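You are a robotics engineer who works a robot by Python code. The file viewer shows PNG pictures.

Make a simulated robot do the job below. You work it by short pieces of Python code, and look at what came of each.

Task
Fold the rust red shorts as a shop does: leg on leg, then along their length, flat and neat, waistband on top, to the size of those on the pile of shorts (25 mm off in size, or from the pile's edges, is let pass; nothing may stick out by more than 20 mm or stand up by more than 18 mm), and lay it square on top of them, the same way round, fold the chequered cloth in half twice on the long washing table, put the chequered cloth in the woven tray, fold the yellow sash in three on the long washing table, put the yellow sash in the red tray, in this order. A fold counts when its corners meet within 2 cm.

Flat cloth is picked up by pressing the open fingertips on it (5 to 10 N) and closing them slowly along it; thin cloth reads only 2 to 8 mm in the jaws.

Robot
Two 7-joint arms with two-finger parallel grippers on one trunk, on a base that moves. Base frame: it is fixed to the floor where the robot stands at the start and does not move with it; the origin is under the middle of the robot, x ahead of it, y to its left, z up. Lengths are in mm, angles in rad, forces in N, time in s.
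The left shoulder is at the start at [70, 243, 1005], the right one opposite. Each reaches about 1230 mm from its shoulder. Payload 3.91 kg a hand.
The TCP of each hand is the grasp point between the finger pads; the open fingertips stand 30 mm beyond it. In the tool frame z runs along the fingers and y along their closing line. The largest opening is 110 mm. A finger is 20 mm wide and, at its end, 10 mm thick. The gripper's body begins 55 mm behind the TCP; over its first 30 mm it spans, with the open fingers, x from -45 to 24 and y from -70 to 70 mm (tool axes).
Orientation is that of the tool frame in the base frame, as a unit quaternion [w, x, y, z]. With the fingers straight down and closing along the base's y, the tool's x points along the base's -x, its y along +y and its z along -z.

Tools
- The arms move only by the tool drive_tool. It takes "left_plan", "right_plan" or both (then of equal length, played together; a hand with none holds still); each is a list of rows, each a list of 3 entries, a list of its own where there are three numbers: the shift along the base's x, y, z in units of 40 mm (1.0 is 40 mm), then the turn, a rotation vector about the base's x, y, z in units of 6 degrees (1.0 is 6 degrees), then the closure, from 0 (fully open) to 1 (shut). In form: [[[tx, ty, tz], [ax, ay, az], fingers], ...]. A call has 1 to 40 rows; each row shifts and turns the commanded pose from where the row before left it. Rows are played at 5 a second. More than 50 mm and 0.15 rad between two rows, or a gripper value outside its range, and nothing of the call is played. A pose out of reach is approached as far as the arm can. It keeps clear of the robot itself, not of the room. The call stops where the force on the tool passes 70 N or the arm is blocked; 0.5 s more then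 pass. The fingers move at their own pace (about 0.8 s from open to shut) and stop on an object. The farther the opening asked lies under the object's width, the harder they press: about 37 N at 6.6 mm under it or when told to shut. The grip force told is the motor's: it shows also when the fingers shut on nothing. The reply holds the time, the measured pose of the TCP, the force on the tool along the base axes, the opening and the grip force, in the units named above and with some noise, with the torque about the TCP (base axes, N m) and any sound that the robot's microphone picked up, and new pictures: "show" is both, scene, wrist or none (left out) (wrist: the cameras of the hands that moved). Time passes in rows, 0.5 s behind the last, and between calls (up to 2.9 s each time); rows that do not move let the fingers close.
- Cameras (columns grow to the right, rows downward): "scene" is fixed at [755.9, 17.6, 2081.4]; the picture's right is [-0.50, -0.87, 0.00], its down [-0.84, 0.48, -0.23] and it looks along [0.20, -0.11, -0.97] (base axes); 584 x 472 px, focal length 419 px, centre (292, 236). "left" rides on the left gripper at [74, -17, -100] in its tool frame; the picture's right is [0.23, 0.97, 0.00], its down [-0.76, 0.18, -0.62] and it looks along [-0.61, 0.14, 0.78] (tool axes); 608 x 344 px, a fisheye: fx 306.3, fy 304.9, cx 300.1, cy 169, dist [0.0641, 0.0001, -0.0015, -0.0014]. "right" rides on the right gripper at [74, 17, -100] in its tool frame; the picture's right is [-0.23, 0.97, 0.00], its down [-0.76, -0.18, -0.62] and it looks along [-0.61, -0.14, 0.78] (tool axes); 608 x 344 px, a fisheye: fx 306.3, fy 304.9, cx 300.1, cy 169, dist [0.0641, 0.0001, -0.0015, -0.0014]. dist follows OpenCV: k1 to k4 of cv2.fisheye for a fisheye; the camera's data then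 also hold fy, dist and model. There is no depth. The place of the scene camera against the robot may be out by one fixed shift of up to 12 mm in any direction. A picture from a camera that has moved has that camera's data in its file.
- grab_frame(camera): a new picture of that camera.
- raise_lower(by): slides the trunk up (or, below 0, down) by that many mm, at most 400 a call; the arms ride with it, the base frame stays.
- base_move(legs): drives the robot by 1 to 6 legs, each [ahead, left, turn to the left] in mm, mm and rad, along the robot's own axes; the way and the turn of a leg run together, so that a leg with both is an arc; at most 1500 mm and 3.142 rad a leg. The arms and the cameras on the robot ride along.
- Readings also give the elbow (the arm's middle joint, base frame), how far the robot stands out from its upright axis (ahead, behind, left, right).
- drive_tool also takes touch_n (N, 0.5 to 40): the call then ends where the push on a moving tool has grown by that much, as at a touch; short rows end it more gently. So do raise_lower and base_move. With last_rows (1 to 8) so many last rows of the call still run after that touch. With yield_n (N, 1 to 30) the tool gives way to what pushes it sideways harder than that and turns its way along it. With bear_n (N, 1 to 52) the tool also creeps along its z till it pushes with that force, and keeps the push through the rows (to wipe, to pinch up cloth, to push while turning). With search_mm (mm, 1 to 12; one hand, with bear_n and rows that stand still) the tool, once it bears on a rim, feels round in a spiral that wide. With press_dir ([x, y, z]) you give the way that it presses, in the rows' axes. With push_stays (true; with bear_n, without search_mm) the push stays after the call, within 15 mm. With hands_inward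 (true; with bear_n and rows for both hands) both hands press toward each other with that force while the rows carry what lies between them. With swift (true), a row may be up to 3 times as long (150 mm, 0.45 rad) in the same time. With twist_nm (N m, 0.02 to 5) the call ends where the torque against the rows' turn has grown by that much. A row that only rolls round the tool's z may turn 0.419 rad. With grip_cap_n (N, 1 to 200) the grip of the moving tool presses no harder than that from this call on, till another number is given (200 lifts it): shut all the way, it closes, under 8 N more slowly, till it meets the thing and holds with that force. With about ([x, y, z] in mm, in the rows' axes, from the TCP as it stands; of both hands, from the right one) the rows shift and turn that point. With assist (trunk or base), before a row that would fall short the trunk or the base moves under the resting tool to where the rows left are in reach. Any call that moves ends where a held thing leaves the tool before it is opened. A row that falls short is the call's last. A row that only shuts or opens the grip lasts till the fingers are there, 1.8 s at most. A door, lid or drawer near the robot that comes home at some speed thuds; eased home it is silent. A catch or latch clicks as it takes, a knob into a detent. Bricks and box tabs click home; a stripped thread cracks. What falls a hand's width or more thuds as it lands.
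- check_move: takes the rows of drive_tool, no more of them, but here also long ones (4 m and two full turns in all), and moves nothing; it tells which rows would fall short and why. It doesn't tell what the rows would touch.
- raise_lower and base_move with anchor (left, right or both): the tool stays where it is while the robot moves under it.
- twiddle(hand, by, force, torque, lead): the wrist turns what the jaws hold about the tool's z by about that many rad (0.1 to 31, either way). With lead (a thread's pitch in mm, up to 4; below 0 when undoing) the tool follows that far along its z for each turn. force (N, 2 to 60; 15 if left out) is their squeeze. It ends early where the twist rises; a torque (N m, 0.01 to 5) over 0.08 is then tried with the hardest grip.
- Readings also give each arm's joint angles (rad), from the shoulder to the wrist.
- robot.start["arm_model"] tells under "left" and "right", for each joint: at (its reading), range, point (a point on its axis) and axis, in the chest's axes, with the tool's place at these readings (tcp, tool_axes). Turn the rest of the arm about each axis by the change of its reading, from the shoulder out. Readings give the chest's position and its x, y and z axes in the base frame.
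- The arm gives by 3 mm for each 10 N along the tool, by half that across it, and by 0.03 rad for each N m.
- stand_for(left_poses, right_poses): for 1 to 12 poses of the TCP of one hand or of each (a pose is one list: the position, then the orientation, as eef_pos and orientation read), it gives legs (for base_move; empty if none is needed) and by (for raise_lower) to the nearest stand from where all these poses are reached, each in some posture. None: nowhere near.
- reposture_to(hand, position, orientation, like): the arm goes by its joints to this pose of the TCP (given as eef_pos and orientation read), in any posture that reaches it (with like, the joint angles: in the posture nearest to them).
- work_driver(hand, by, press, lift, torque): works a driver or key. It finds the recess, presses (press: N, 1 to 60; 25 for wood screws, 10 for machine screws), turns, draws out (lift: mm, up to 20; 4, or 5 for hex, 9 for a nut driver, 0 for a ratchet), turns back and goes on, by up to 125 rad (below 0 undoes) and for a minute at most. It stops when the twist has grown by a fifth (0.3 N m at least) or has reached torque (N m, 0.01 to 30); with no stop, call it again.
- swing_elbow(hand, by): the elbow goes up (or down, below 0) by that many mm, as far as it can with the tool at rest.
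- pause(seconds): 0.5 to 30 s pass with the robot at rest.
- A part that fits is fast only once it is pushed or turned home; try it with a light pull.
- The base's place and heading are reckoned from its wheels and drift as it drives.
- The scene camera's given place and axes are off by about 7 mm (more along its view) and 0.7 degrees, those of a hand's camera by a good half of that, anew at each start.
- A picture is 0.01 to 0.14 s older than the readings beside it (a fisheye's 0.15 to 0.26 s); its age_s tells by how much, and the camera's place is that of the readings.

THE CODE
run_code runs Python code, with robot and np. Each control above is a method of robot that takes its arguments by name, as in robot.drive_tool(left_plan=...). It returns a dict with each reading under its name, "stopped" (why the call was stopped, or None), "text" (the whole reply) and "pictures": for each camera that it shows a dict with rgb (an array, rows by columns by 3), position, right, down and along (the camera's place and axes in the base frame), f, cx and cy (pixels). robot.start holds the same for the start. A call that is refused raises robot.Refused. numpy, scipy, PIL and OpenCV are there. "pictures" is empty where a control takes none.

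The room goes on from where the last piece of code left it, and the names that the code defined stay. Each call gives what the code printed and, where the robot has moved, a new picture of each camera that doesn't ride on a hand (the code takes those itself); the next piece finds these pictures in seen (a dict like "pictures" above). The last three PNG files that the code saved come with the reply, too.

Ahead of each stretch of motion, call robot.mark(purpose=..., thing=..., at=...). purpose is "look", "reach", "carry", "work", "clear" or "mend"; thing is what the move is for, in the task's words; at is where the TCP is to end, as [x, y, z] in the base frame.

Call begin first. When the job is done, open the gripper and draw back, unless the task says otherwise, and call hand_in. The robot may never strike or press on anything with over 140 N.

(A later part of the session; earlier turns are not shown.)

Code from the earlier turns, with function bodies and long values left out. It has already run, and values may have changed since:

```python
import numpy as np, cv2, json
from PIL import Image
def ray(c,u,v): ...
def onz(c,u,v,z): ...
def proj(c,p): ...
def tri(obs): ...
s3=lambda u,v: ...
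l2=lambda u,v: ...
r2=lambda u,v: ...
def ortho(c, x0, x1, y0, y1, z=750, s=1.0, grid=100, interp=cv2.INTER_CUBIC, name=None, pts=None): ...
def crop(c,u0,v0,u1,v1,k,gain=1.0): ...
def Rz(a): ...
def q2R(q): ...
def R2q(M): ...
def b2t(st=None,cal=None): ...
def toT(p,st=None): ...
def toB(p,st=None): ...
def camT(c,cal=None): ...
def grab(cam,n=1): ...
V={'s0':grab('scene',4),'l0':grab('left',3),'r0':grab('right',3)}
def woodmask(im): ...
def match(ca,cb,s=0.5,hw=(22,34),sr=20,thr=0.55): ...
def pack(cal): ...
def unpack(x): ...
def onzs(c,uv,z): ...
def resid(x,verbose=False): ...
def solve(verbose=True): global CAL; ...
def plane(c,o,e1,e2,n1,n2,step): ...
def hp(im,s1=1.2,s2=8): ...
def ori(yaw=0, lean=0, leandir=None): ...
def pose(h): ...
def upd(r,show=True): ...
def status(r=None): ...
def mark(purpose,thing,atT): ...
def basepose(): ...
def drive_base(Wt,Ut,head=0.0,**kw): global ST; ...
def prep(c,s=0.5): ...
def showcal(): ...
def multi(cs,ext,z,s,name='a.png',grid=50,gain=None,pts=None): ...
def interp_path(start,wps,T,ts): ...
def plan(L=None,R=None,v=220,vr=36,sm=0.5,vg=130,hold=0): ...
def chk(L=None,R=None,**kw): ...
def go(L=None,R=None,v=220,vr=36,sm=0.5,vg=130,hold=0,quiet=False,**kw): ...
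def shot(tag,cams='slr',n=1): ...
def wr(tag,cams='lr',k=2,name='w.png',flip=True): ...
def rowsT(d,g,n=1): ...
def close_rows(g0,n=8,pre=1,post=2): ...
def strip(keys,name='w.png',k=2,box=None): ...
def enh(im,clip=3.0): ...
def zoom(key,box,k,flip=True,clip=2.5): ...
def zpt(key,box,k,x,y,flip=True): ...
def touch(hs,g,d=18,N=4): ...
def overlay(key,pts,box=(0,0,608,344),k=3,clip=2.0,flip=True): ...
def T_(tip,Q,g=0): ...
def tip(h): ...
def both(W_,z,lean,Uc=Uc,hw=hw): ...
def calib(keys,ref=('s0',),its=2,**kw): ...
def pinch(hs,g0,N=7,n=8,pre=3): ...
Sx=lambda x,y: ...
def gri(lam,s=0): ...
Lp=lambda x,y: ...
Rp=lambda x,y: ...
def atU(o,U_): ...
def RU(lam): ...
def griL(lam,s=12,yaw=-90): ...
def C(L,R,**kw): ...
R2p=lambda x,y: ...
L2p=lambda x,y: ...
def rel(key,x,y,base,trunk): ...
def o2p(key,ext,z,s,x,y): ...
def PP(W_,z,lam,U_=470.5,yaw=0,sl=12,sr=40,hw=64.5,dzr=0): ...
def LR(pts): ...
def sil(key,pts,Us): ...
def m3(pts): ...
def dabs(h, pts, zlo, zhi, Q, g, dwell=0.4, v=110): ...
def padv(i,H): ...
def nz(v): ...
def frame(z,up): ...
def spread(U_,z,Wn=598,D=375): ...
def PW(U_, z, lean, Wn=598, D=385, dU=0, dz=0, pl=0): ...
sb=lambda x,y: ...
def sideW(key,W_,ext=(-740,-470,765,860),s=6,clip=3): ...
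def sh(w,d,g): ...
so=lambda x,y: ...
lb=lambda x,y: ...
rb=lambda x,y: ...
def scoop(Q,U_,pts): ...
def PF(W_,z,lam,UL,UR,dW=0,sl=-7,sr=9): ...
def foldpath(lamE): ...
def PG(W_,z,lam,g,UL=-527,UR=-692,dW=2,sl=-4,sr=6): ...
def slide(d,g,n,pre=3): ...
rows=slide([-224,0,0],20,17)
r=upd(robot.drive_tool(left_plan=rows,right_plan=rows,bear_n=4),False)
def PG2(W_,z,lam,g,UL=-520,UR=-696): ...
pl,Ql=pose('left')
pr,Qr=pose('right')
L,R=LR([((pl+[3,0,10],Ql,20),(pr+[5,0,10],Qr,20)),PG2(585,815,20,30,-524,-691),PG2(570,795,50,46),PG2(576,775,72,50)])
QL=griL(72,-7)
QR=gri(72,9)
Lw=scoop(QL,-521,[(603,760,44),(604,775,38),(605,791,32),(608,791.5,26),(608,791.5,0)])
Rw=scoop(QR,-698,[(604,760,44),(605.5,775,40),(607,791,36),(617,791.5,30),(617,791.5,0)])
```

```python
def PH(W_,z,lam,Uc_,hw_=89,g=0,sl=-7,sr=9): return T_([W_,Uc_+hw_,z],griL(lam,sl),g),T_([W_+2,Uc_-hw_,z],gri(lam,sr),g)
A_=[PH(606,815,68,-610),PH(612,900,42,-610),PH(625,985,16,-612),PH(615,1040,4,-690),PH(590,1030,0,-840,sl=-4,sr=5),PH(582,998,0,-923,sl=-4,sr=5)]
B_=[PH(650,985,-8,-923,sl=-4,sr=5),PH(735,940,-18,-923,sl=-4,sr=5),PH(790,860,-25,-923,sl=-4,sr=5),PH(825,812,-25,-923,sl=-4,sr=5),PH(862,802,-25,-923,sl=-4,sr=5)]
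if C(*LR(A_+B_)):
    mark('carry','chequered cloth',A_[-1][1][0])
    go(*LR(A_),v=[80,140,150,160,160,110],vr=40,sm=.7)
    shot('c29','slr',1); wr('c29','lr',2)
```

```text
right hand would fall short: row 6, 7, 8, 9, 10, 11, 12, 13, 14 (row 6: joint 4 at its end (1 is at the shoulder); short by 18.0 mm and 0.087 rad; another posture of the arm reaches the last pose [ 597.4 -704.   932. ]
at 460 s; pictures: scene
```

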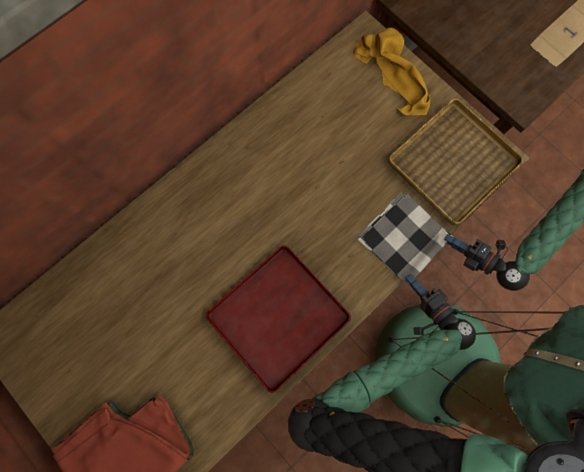

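```python
k=dict(sl=-4,sr=5)
A_=[PH(616,818,64,-610),PH(655,900,34,-610),PH(690,990,8,-612),PH(690,1042,0,-700),PH(635,1036,-3,-860,**k),PH(583,998,-4,-923,**k)]
B_=[PH(650,985,-10,-923,**k),PH(735,940,-18,-923,**k),PH(790,860,-25,-923,**k),PH(825,812,-25,-923,**k),PH(862,802,-25,-923,**k)]
if C(*LR(A_+B_)):
    mark('carry','chequered cloth',A_[-1][1][0])
    go(*LR(A_),v=[80,140,150,160,160,110],vr=40,sm=.7)
    shot('c29','slr',1); wr('c29','lr',2)
```

```text
every row is in reach 
  > left joints allow a turn about the tool's z of: [3.316, -2.793]
  > right joints allow a turn about the tool's z of: [3.84, -2.094]
L [ 583.4 -832.4 1025.5] z [-0.08, -0.07, -0.99] y [1.0, -0.0, -0.08] F [-0.1 -0.2  0.2] open 3.9 grip 37.7 elb [ 723. -342. 1118.] q [1.07, -0.0, -1.51, 1.97, 1.16, -1.72, 0.35]
R [  587.1 -1012.2  1028.5] z [-0.07, 0.08, -0.99] y [-1.0, -0.0, 0.07] F [ 0.4  1.  -0.4] open 4.8 grip 8.2 elb [  226. -1326.  1379.] q [1.3, 1.67, -1.71, 2.4, 1.39, -1.27, -0.84]
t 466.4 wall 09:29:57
at 467 s; pictures: scene, w.png
```

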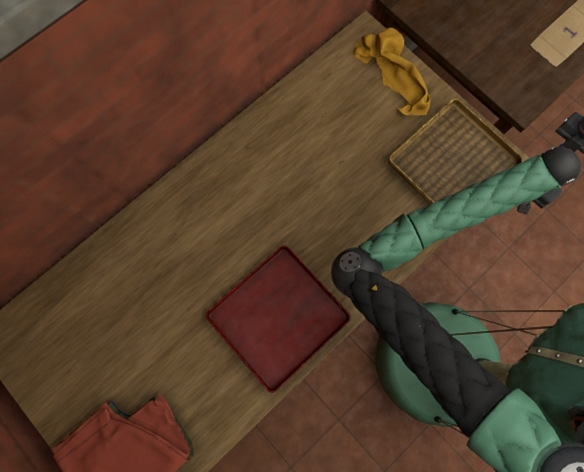

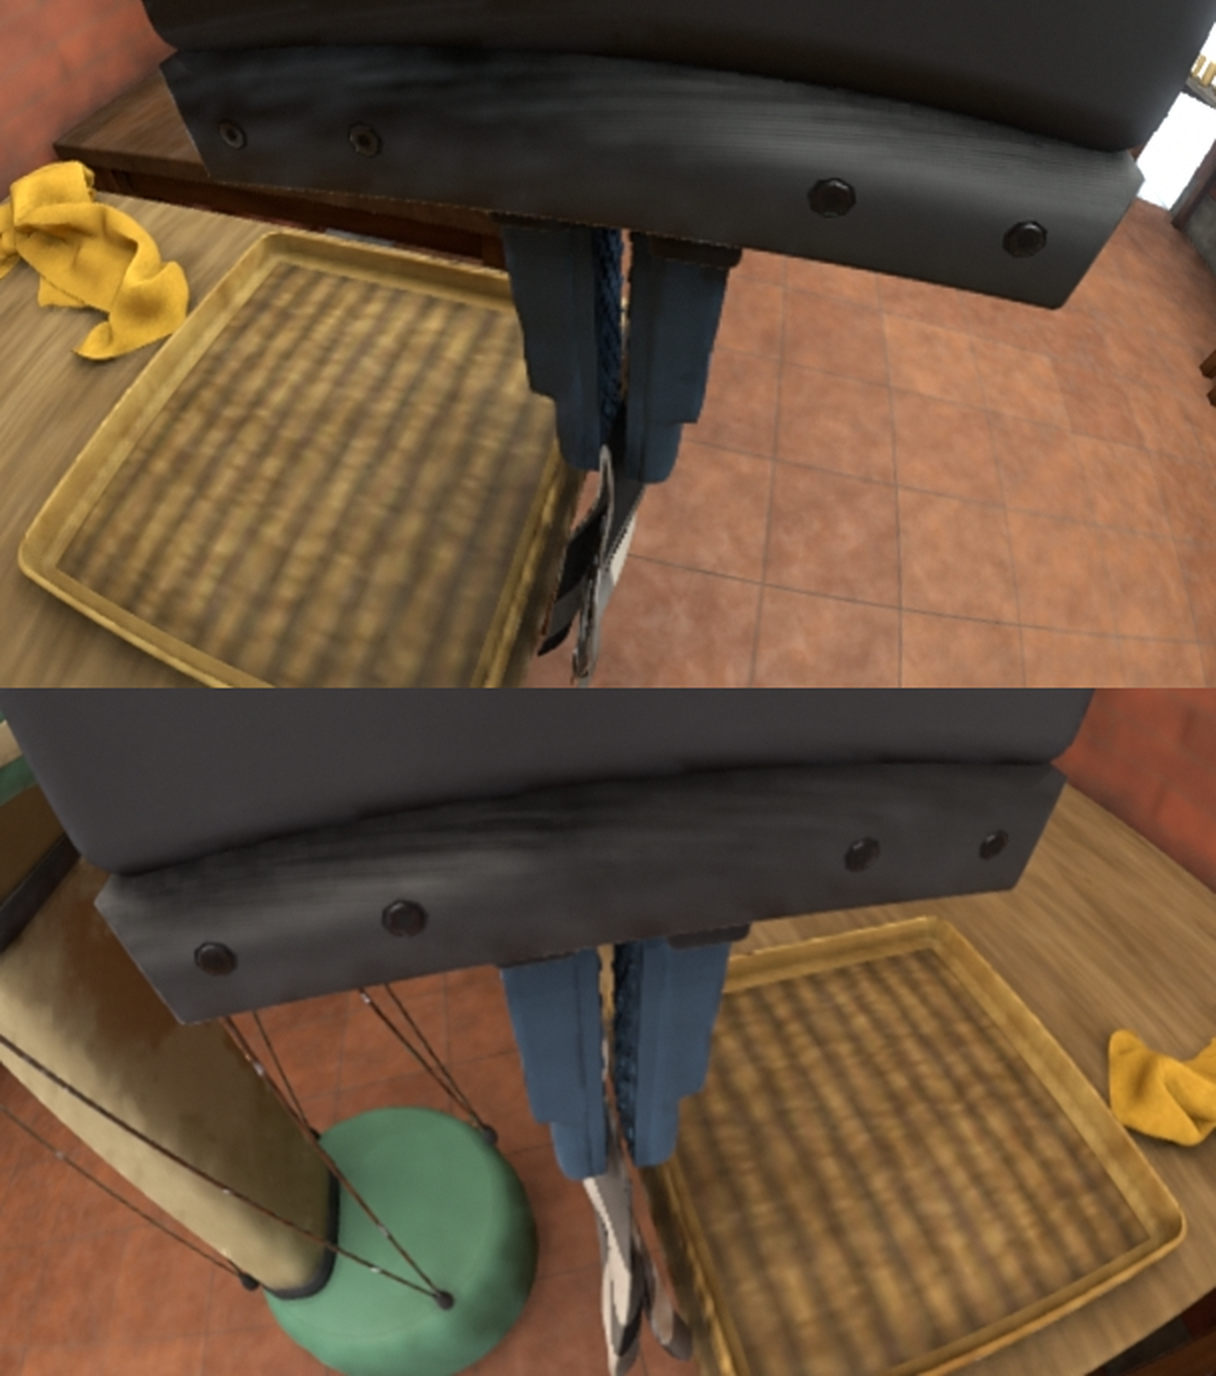

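```python
shot('c30','slr',3)
lb=lambda x,y:zpt('lc30',(0,0),2,x,y); rb=lambda x,y:zpt('rc30',(0,0),2,x,y-688)
print('floor FL',tri([lb(58,563),rb(932,953)]),'rim FL',tri([lb(22,568),rb(938,920)]))
print('floor FR',tri([lb(283,260),rb(1153,1227)]),'rim FR',tri([lb(272,232),rb(1183,1232)]))
multi([V['lc30'],V['rc30'],V['sc30']],(560,980,-1130,-720),822,1.55,grid=20)
Image.fromarray(np.hstack([zoom('lc30',(240,200,350,344),6),zoom('rc30',(270,200,380,344),6)])).save('w.png')
```

```text
floor FL (array([ 912.7, -764.9,  779.3]), [np.float64(1.2), np.float64(1.2)]) rim FL (array([ 921.4, -748.6,  800.2]), [np.float64(1.7), np.float64(1.7)])
floor FR (array([  904.8, -1056.9,   793.2]), [np.float64(3.5), np.float64(3.5)]) rim FR (array([  918.4, -1070.9,   806.3]), [np.float64(0.9), np.float64(0.9)])
at 467 s; pictures: a.png, w.png
```

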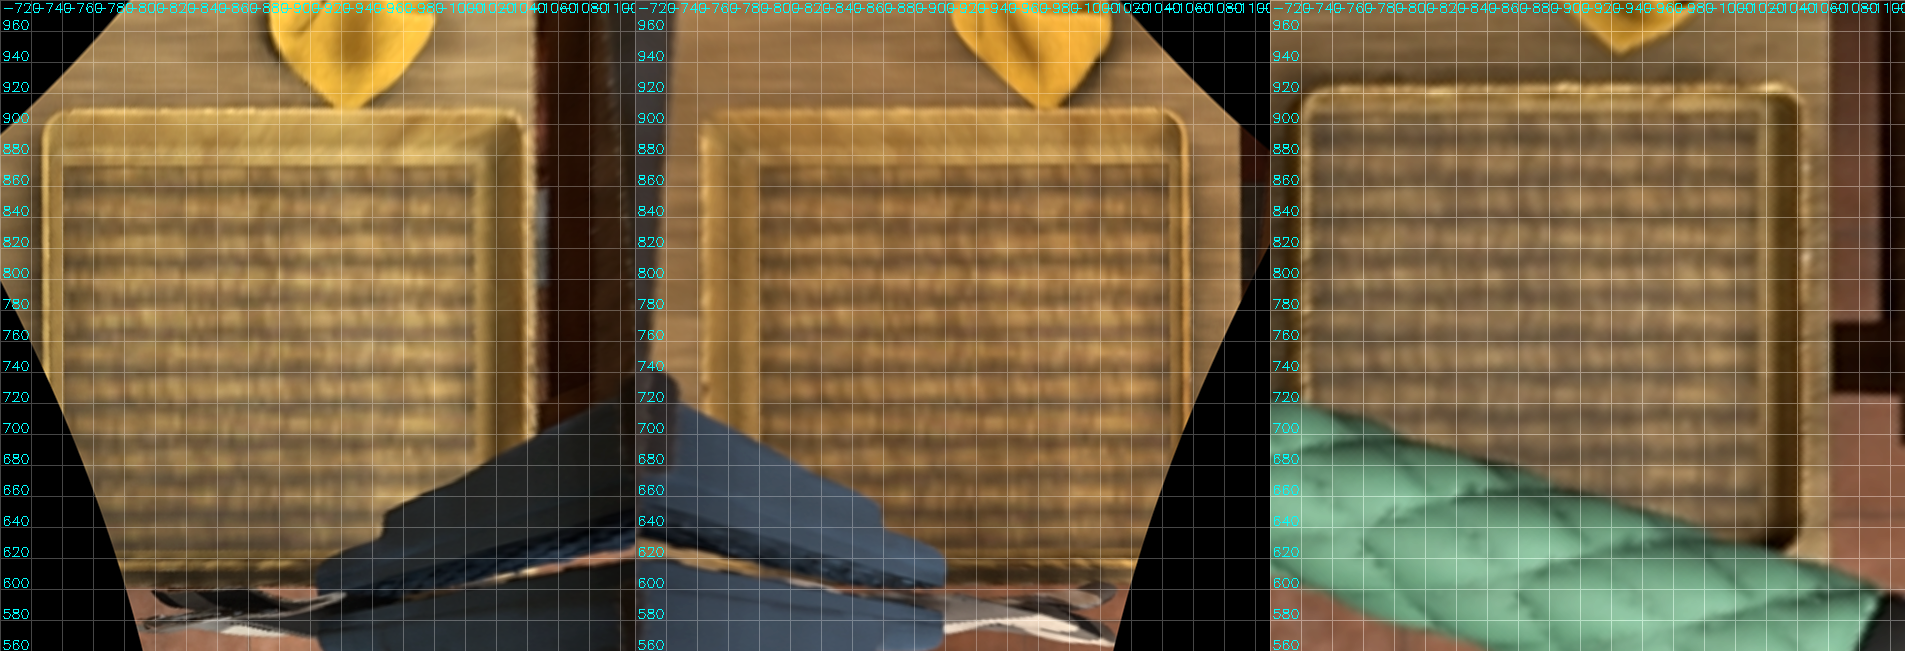

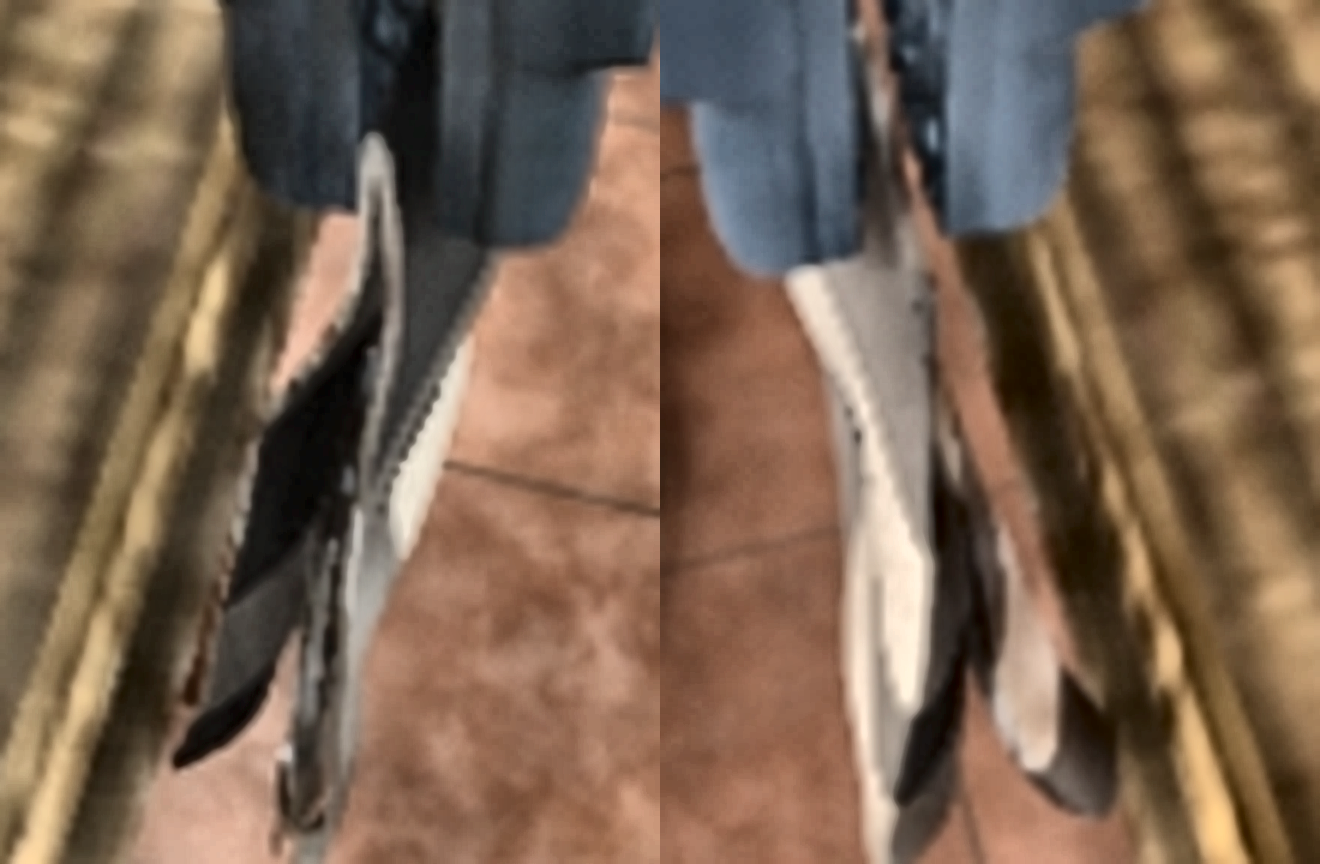

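```python
B_=[PH(588,982,-4,-915,**k),PH(650,972,-10,-912,**k),PH(720,935,-17,-912,**k),PH(770,878,-23,-912,**k),PH(800,830,-26,-912,**k),PH(830,807,-27,-912,**k),PH(862,802,-27,-912,**k)]
if C(*LR(B_)):
    mark('carry','chequered cloth',B_[-1][1][0])
    go(*LR(B_),v=[60,110,120,120,110,90,70],sm=.45)
    shot('c31','slr',3); wr('c31','lr',2)
    multi([V['sc31'],V['lc31'],V['rc31']],(600,940,-1080,-750),789,2,grid=20)
```

```text
every row is in reach 
  > left joints allow a turn about the tool's z of: [2.443, -3.491]
  > right joints allow a turn about the tool's z of: [4.189, -1.745]
L [ 876.1 -819.6  830.6] z [-0.45, -0.07, -0.89] y [0.89, 0.0, -0.45] F [-1.1 -1.6  1. ] open 4.0 grip 37.1 elb [ 703. -375. 1092.] q [1.0, -0.07, -1.42, 1.04, 1.43, -1.58, -0.47]
R [  878.7 -1004.6   825.6] z [-0.45, 0.09, -0.89] y [-0.89, 0.0, 0.45] F [-0.6  0.5  0.4] open 4.9 grip 8.0 elb [  563. -1207.  1255.] q [1.23, 0.95, -1.78, 1.43, 1.73, -1.43, -1.12]
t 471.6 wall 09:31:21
at 472 s; pictures: scene, w.png, a.png
```

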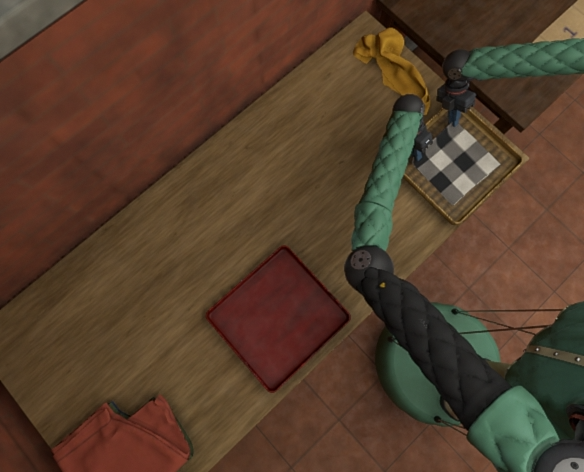

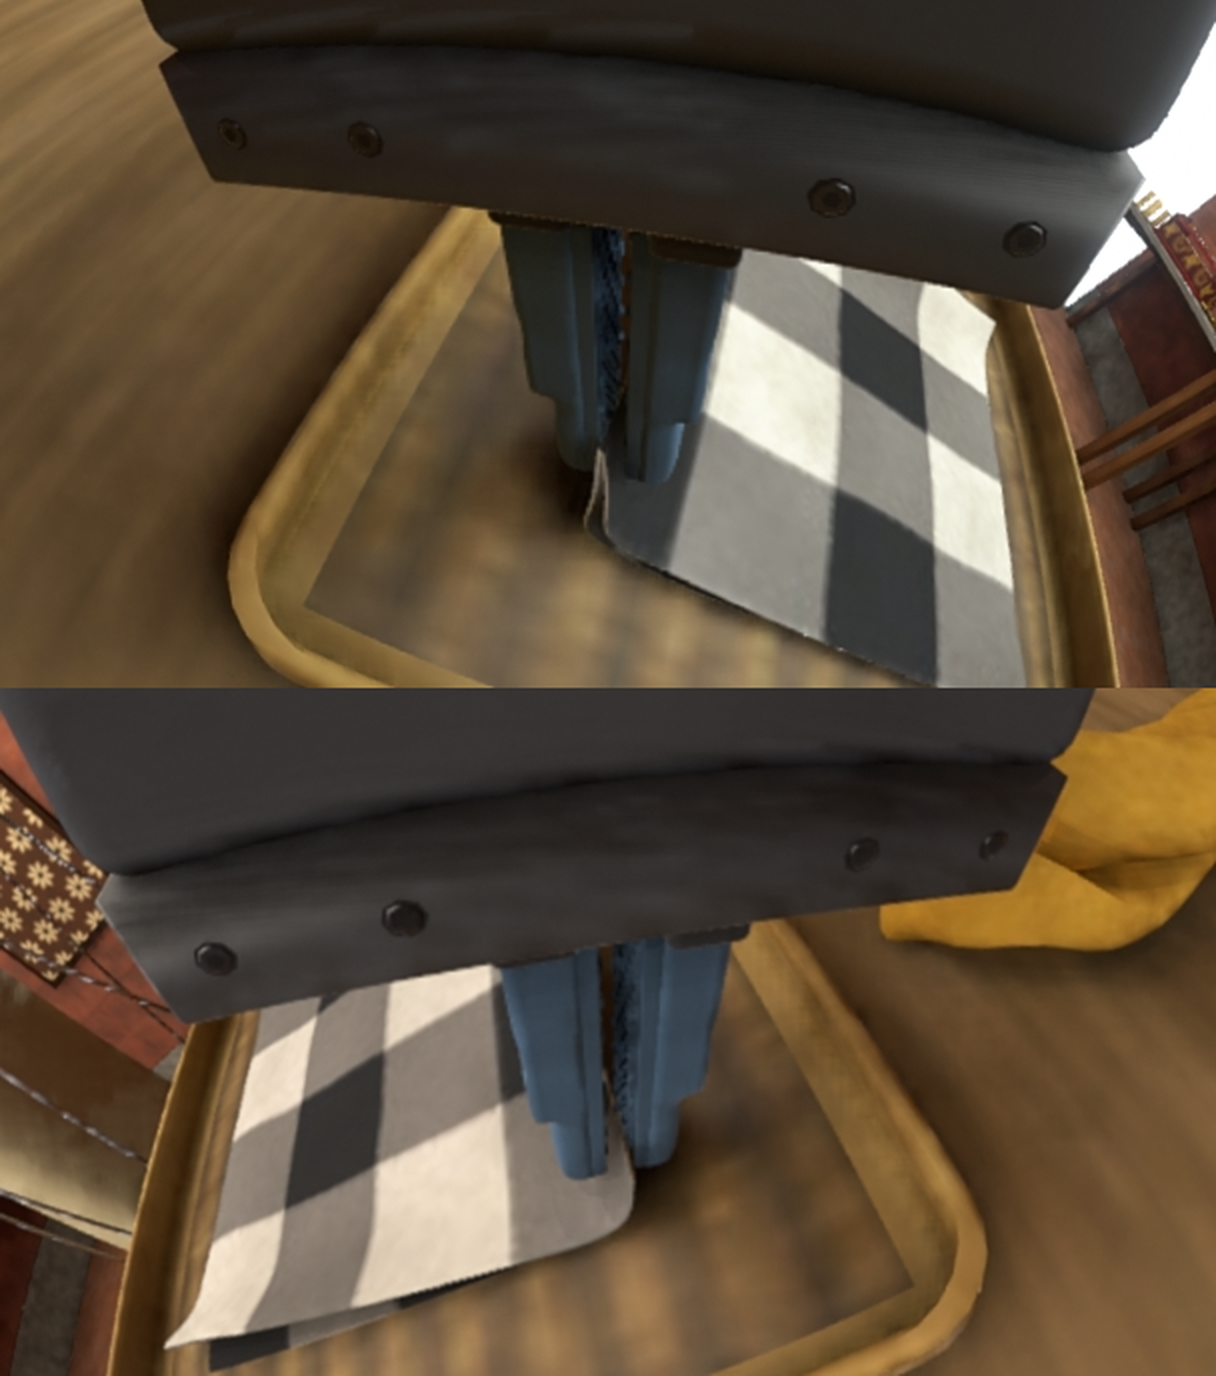

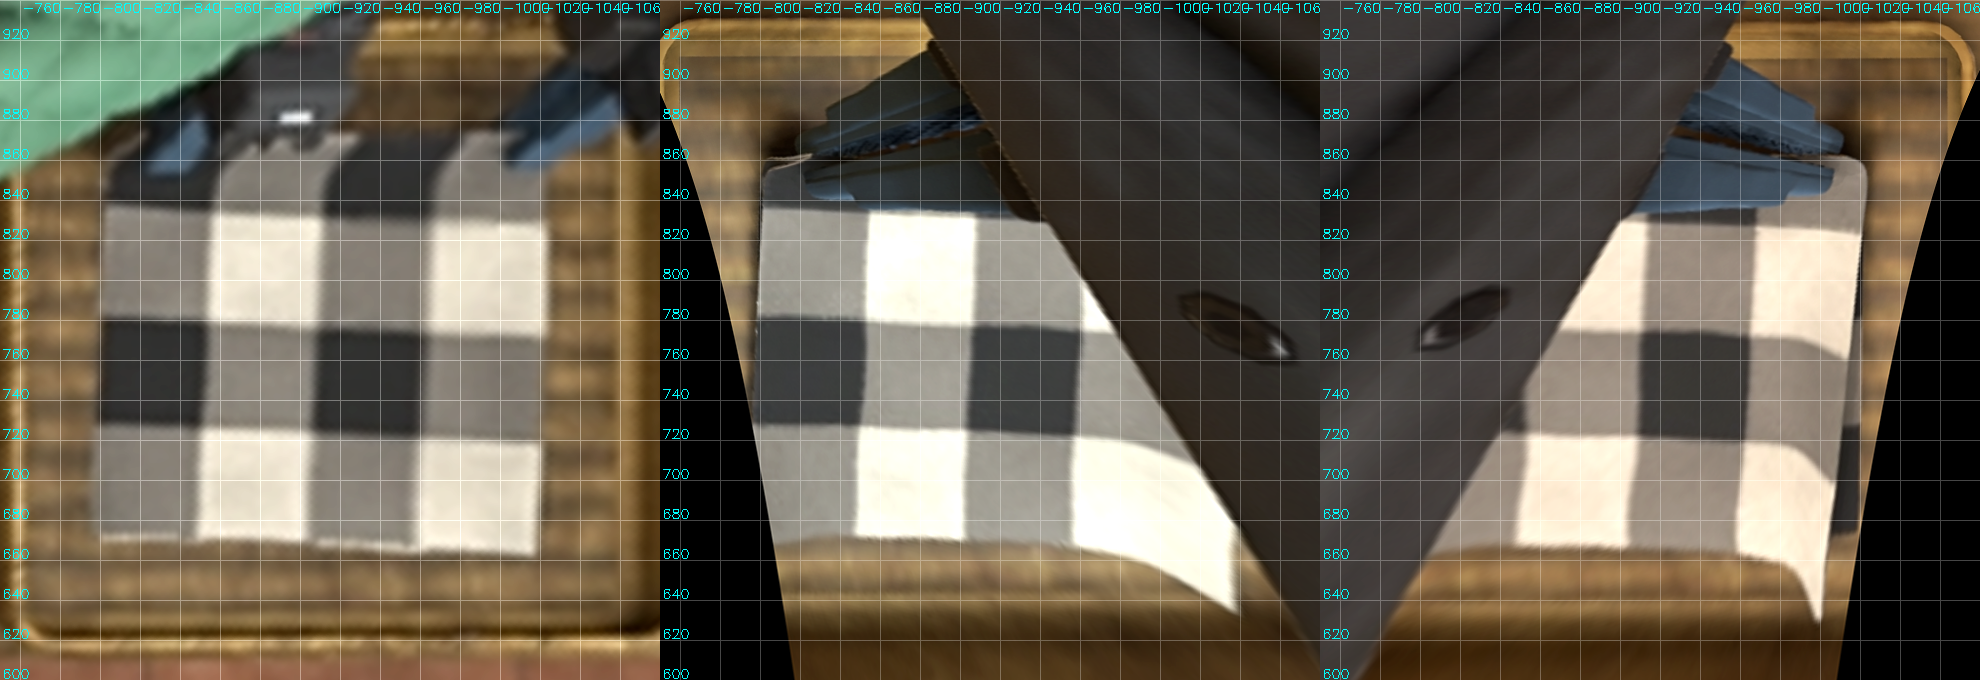

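```python
lb=lambda x,y:zpt('lc31',(0,0),2,x,y); rb=lambda x,y:zpt('rc31',(0,0),2,x,y-688)
print('curl',tri([lb(995,320),rb(165,1345)]),'floor',onz(*rb(210,1370),787))
Lw,Rw=LR([PH(865,802,-27,-912,g=0,**k),PH(866,802,-27,-912,g=18,**k),PH(884,816,-27,-912,g=20,**k),PH(892,850,-22,-912,g=22,**k),PH(850,900,-8,-912,g=26,**k)])
mark('clear','chequered cloth',Rw[-1][0])
go(Lw,Rw,v=[30,50,50,110,140],vg=50,sm=.3)
shot('c32','slr',3); wr('c32','lr',2)
multi([V['sc32'],V['lc32'],V['rc32']],(600,940,-1080,-750),789,2,grid=20)
```

```text
curl (array([  661.4, -1008.9,   802.8]), [np.float64(0.3), np.float64(0.3)]) floor [  671. -1017.   787.]
  > left joints allow a turn about the tool's z of: [2.793, -3.491]
  > right joints allow a turn about the tool's z of: [3.84, -1.92]
L [ 852.5 -822.1  928.6] z [-0.14, -0.07, -0.99] y [0.99, -0.0, -0.14] F [-0.3  0.3 -0.5] open 26.1 grip 0.1 elb [ 735. -320. 1134.] q [1.1, 0.03, -1.46, 1.42, 1.24, -1.54, -0.21]
R [  857.3 -1003.3   931.9] z [-0.14, 0.09, -0.99] y [-0.99, 0.0, 0.14] F [0.3 0.1 1. ] open 25.8 grip 0.0 elb [  481. -1268.  1310.] q [1.33, 1.17, -1.74, 1.78, 1.54, -1.27, -0.96]
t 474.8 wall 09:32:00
at 475 s; pictures: scene, w.png, a.png
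```

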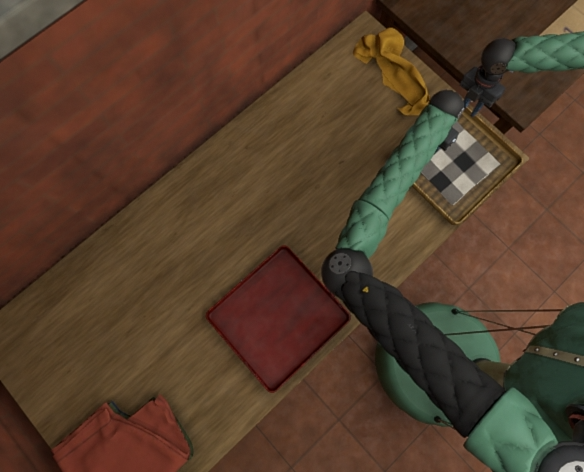

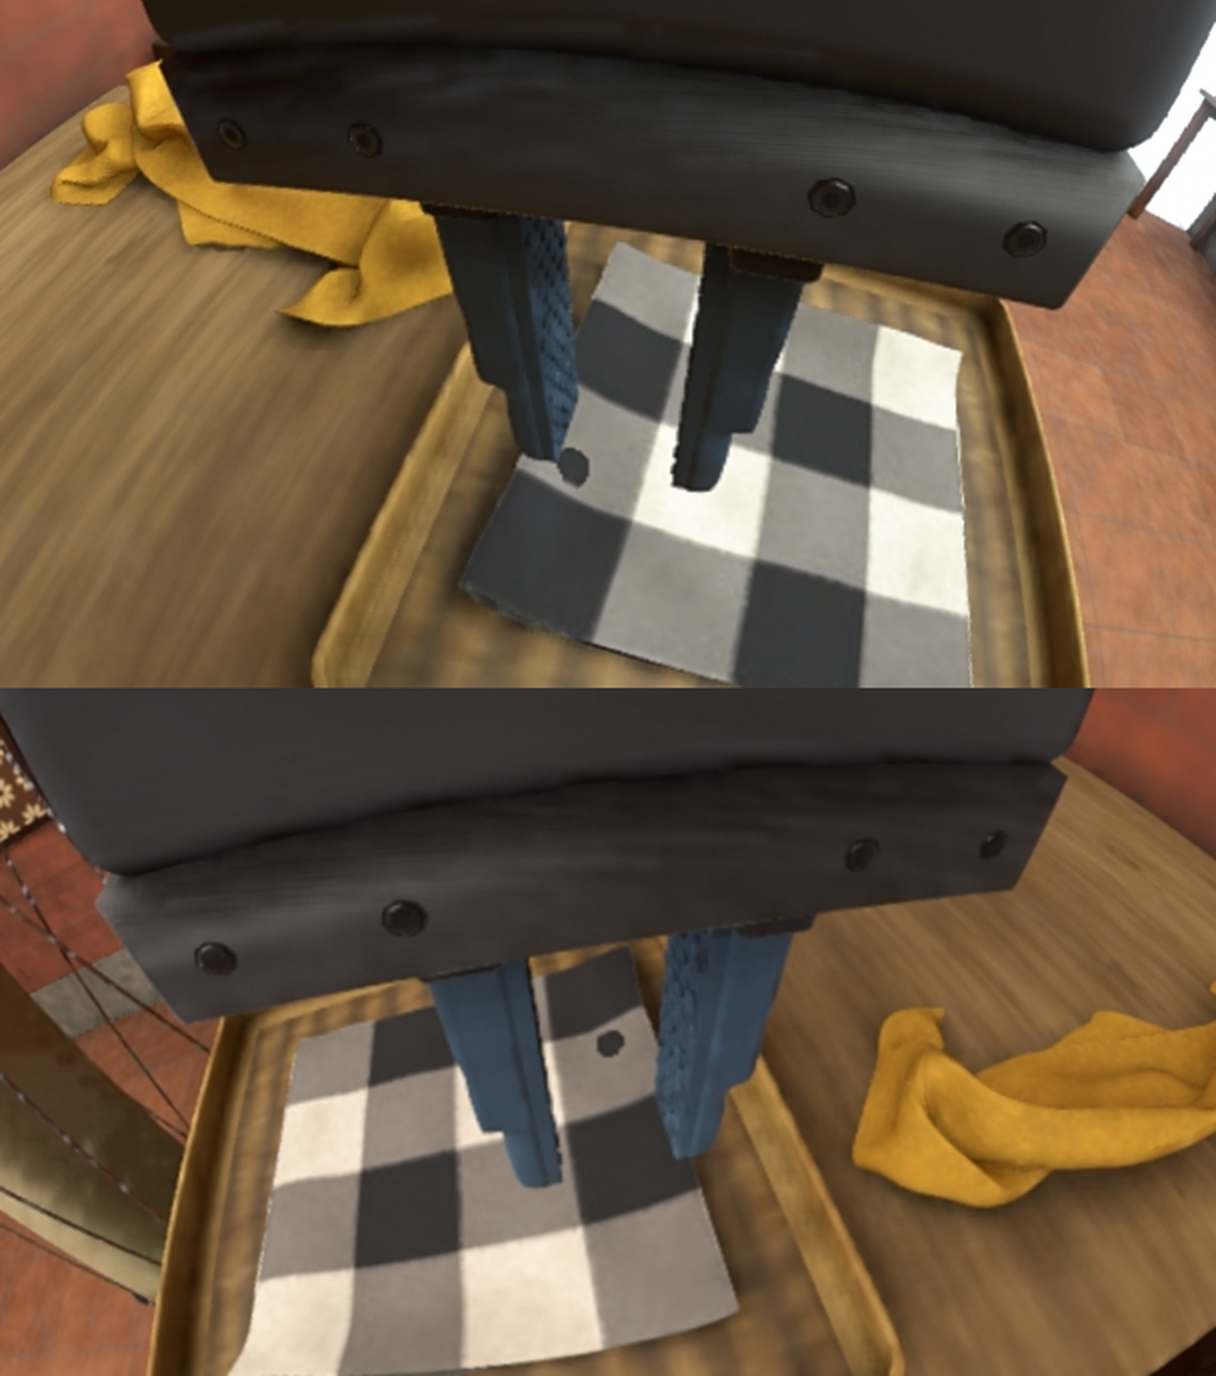

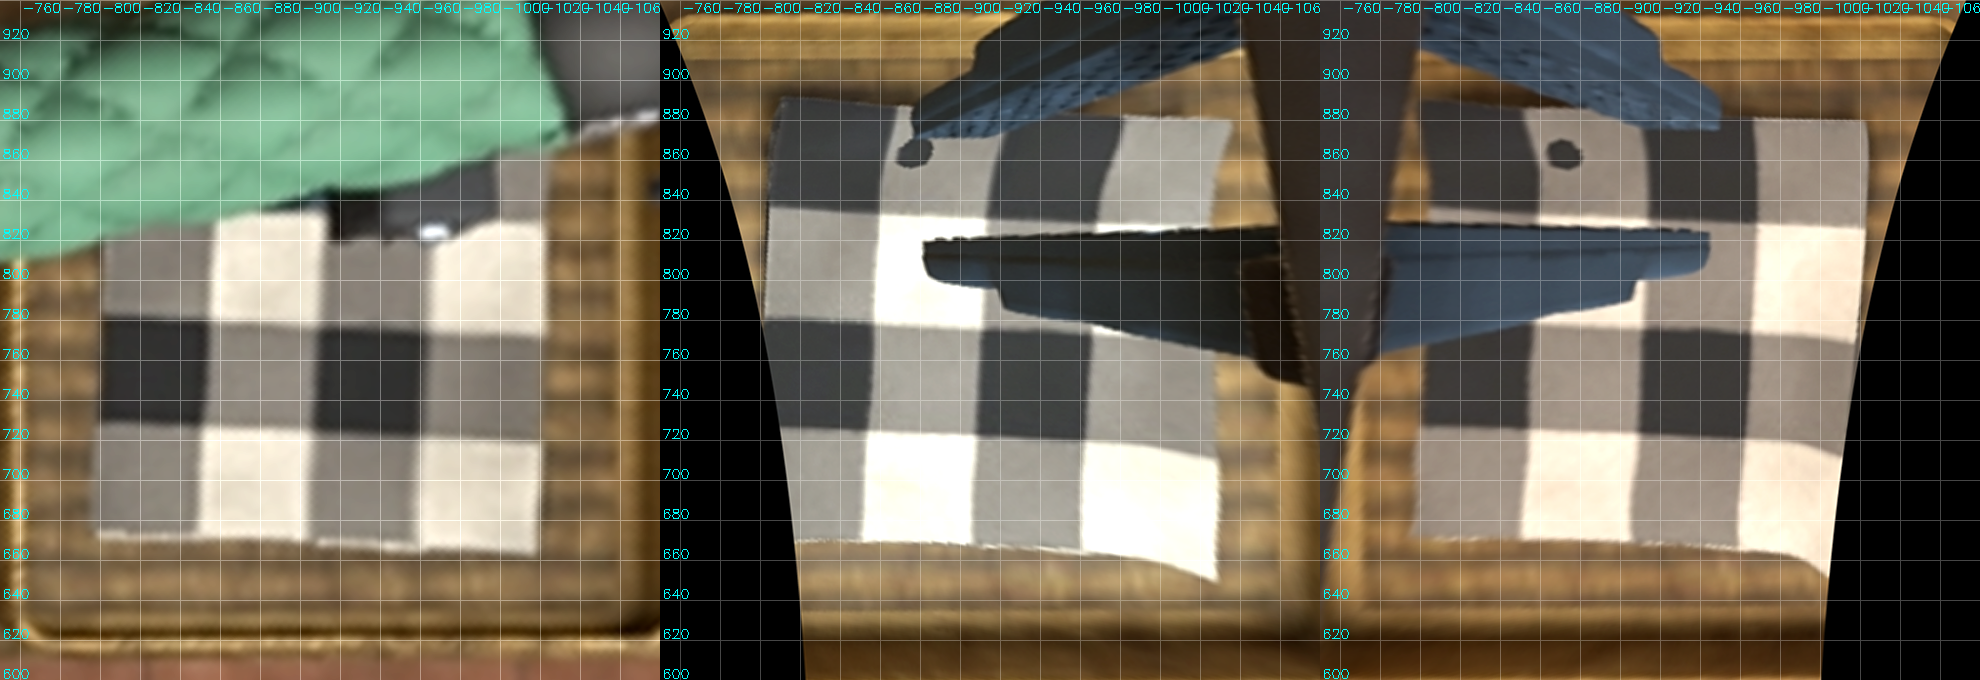

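```python
a=zoom('lc32',(10,20,250,180),4); b=zoom('rc32',(410,120,608,280),4)
Image.fromarray(np.hstack([a,b])).save('w.png')
c=zoom('lc30',(0,70,110,190),6); d=zoom('sc27',(340,15,450,125),7,False,2)
Image.fromarray(np.hstack([padv(c,770),padv(d,770)])).save('a.png')
ortho(camT(V['sc27']),920,1340,-1150,-880,z=795,s=3,grid=20,name='b.png');
```

```text
at 475 s; pictures: w.png, a.png, b.png
```

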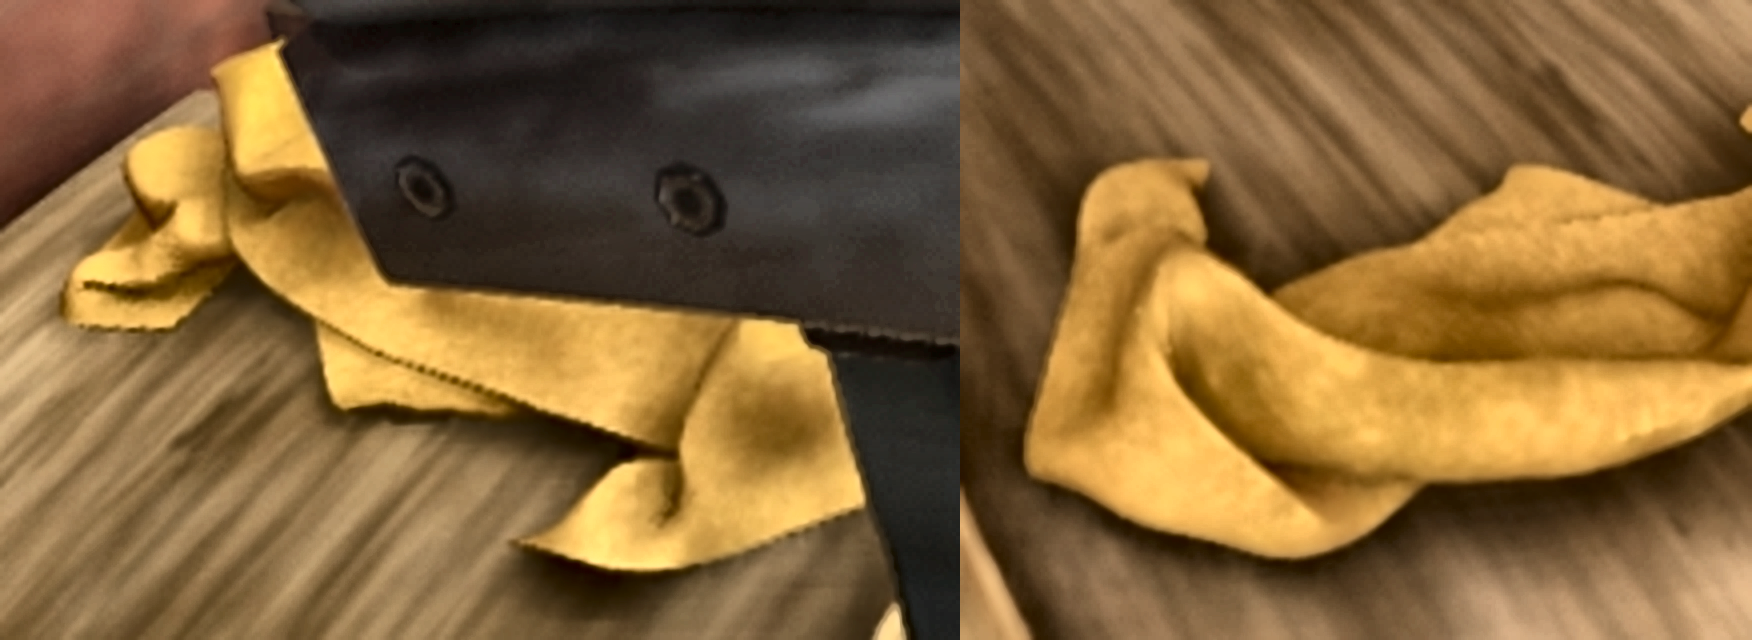

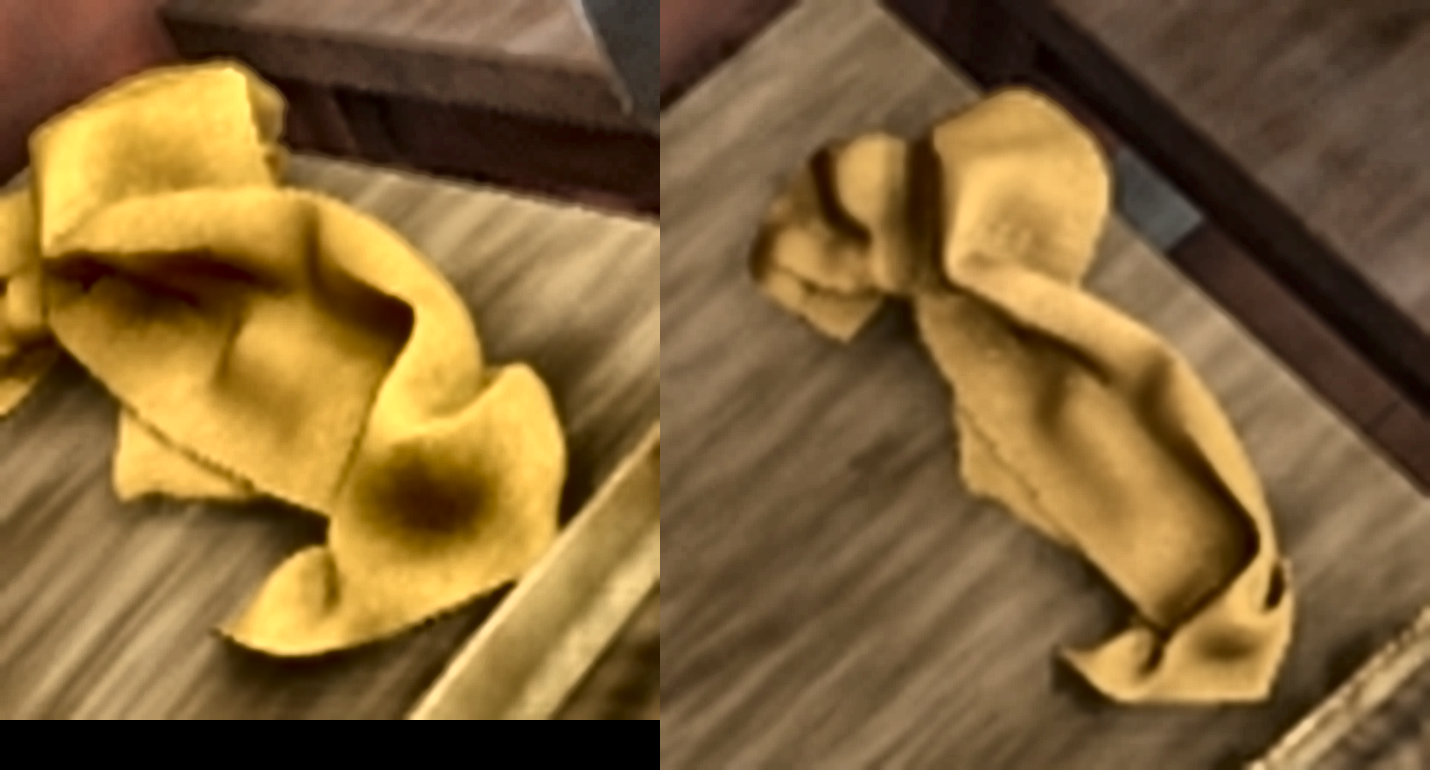

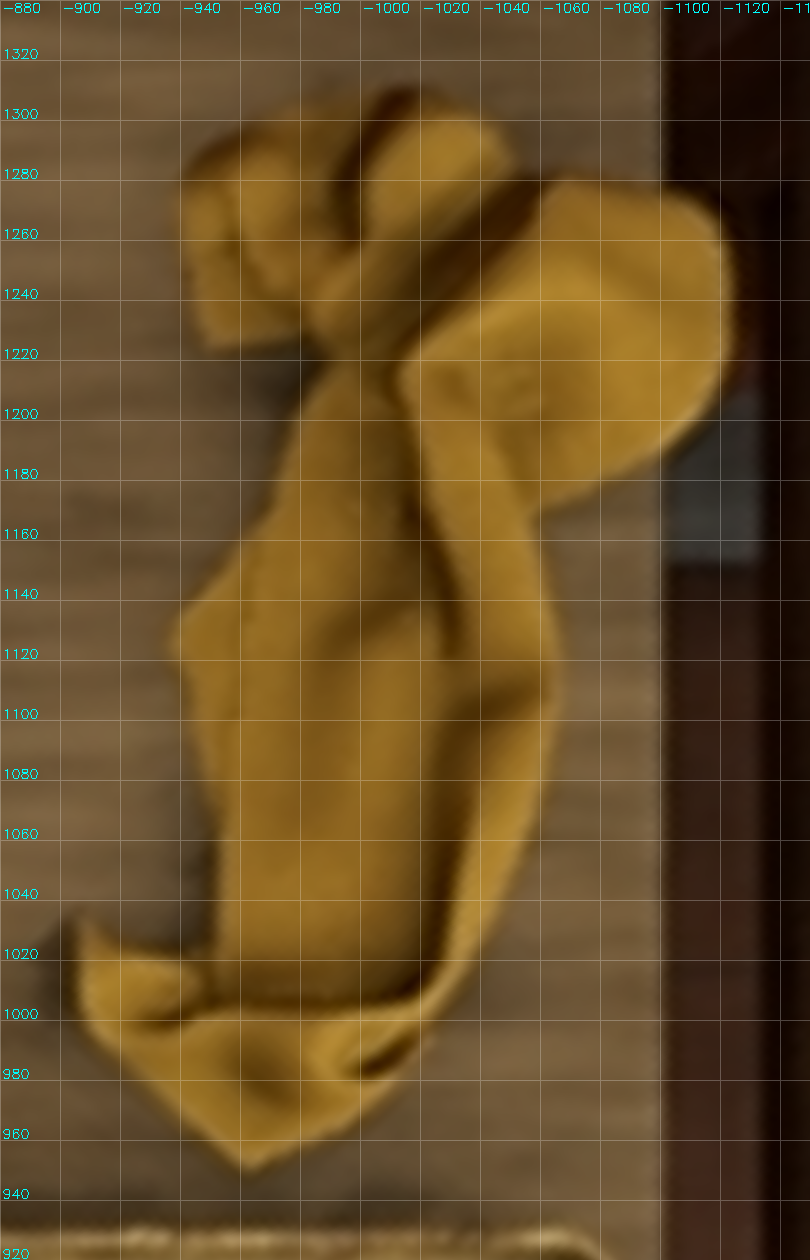

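```python
l2=lambda x,y:zpt('lc32',(10,20),4,x,y); r2=lambda x,y:zpt('rc32',(410,120),4,x-960,y)
l0=lambda x,y:zpt('lc30',(0,70),6,x,y); s7=lambda x,y:zpt('sc27',(340,15),7,x-660,y,False)
print('tip',tri([l2(513,542),r2(1208,160),l0(215,631),s7(1058,651)]))
print('tip',tri([l2(513,542),s7(1058,651)]))
print('bend',tri([l2(640,571),l0(292,656),s7(1118,702)]),tri([l2(640,571),r2(1105,170),s7(1118,702)]))
print('ridge',tri([l2(635,465),l0(315,550),s7(1138,630)]),tri([l2(635,465),r2(1195,225),s7(1138,630)]))
print('dimple',tri([l2(665,518),l0(328,605),s7(1152,668)]))
print('apex',tri([r2(1028,470),s7(1272,698)]))
print('c2',tri([l2(337,408),l0(120,498),s7(965,492),r2(1510,168)]))
print('c3',tri([l2(178,328),s7(848,340)]))
```

```text
tip (array([1037.1, -911.8,  787.1]), [np.float64(1.1), np.float64(0.4), np.float64(0.8), np.float64(0.7)])
tip (array([1035.8, -910.1,  790.2]), [np.float64(0.5), np.float64(0.5)])
bend (array([ 996.7, -911.3,  791.8]), [np.float64(1.3), np.float64(0.8), np.float64(0.6)]) (array([ 998.5, -911.2,  794.3]), [np.float64(2.7), np.float64(4.9), np.float64(2.6)])
ridge (array([1016. , -942.7,  795.2]), [np.float64(0.8), np.float64(1.3), np.float64(0.6)]) (array([1013.4, -939.2,  800.4]), [np.float64(0.8), np.float64(1.2), np.float64(1.9)])
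dimple (array([ 998. , -930.4,  794.1]), [np.float64(1.0), np.float64(2.9), np.float64(3.4)])
apex (array([ 950.6, -974.6,  780.7]), [np.float64(0.5), np.float64(0.5)])
c2 (array([1129.7, -942.9,  781.9]), [np.float64(2.0), np.float64(0.3), np.float64(0.5), np.float64(1.8)])
c3 (array([1229.7, -960.5,  780. ]), [np.float64(0.1), np.float64(0.1)])
at 475 s; pictures: none, as the robot has not moved
```

```python
Qp=gri(0,3)
Rw=[T_([740,-1000,870],gri(-3,4),14),T_([677,-1000,825],Qp,10),T_([676,-1000,790],Qp,10)]
Lw=[T_([790,-770,895],griL(-3,-8),36),T_([730,-715,875],griL(0,-15),44),T_([715,-700,870],griL(0,-16),44)]
if C(Lw,Rw):
    mark('work','chequered cloth',Rw[-1][0])
    go(Lw,Rw,v=[170,140,60],sm=.35,hold=4)
    shot('c33','l',2)
    Qs=gri(0,0)
    Rw=[T_([680,-1000,830],Qp,14),T_([830,-970,900],gri(3,0),40),T_([985,-935,870],ori(20,4),56)]
    mark('reach','yellow sash',Rw[-1][0])
    go(R=Rw,v=[110,200,180],sm=.4,vr=41)
    shot('c34','slr',3); wr('c34','lr',2)
    Image.fromarray(zoom('lc34',(220,60,560,300),4)).save('a.png')
```

```text
every row is in reach 
  > left joints allow a turn about the tool's z of: [3.665, -3.84]
  > right joints allow a turn about the tool's z of: [3.665, -2.269]
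L [ 715.8 -691.4  898.1] z [0.01, -0.27, -0.96] y [1.0, -0.0, 0.01] F [-0.1 -0.6  0.5] open 43.8 grip 0.1 elb [ 675. -134. 1085.] q [0.97, 0.38, -1.52, 1.97, 0.97, -1.34, 0.0]
R [  675.3 -1000.3   818.5] z [-0.0, 0.05, -1.0] y [-1.0, 0.0, 0.01] F [0.3 0.  0. ] open 10.5 grip 0.2 elb [  381. -1303.  1299.] q [1.14, 1.34, -1.88, 2.06, 1.12, -0.96, -0.71]
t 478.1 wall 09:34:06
  > right joints allow a turn about the tool's z of: [2.618, -3.316]
L [ 715.8 -691.5  898.1] z [0.01, -0.27, -0.96] y [1.0, -0.0, 0.01] F [-0.6 -0.8  0.3] open 43.8 grip 0.1 elb [ 678. -133. 1084.] q [0.97, 0.38, -1.53, 1.97, 0.97, -1.34, 0.0]
R [ 983.1 -936.9  901.1] z [0.06, 0.02, -1.0] y [-0.35, 0.94, 0.0] F [ 0.1  0.4 -0.9] open 55.5 grip 0.2 elb [  571. -1202.  1271.] q [1.27, 0.95, -1.66, 1.59, 1.35, -1.17, 0.33]
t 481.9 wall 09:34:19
at 482 s; pictures: scene, w.png, a.png
```

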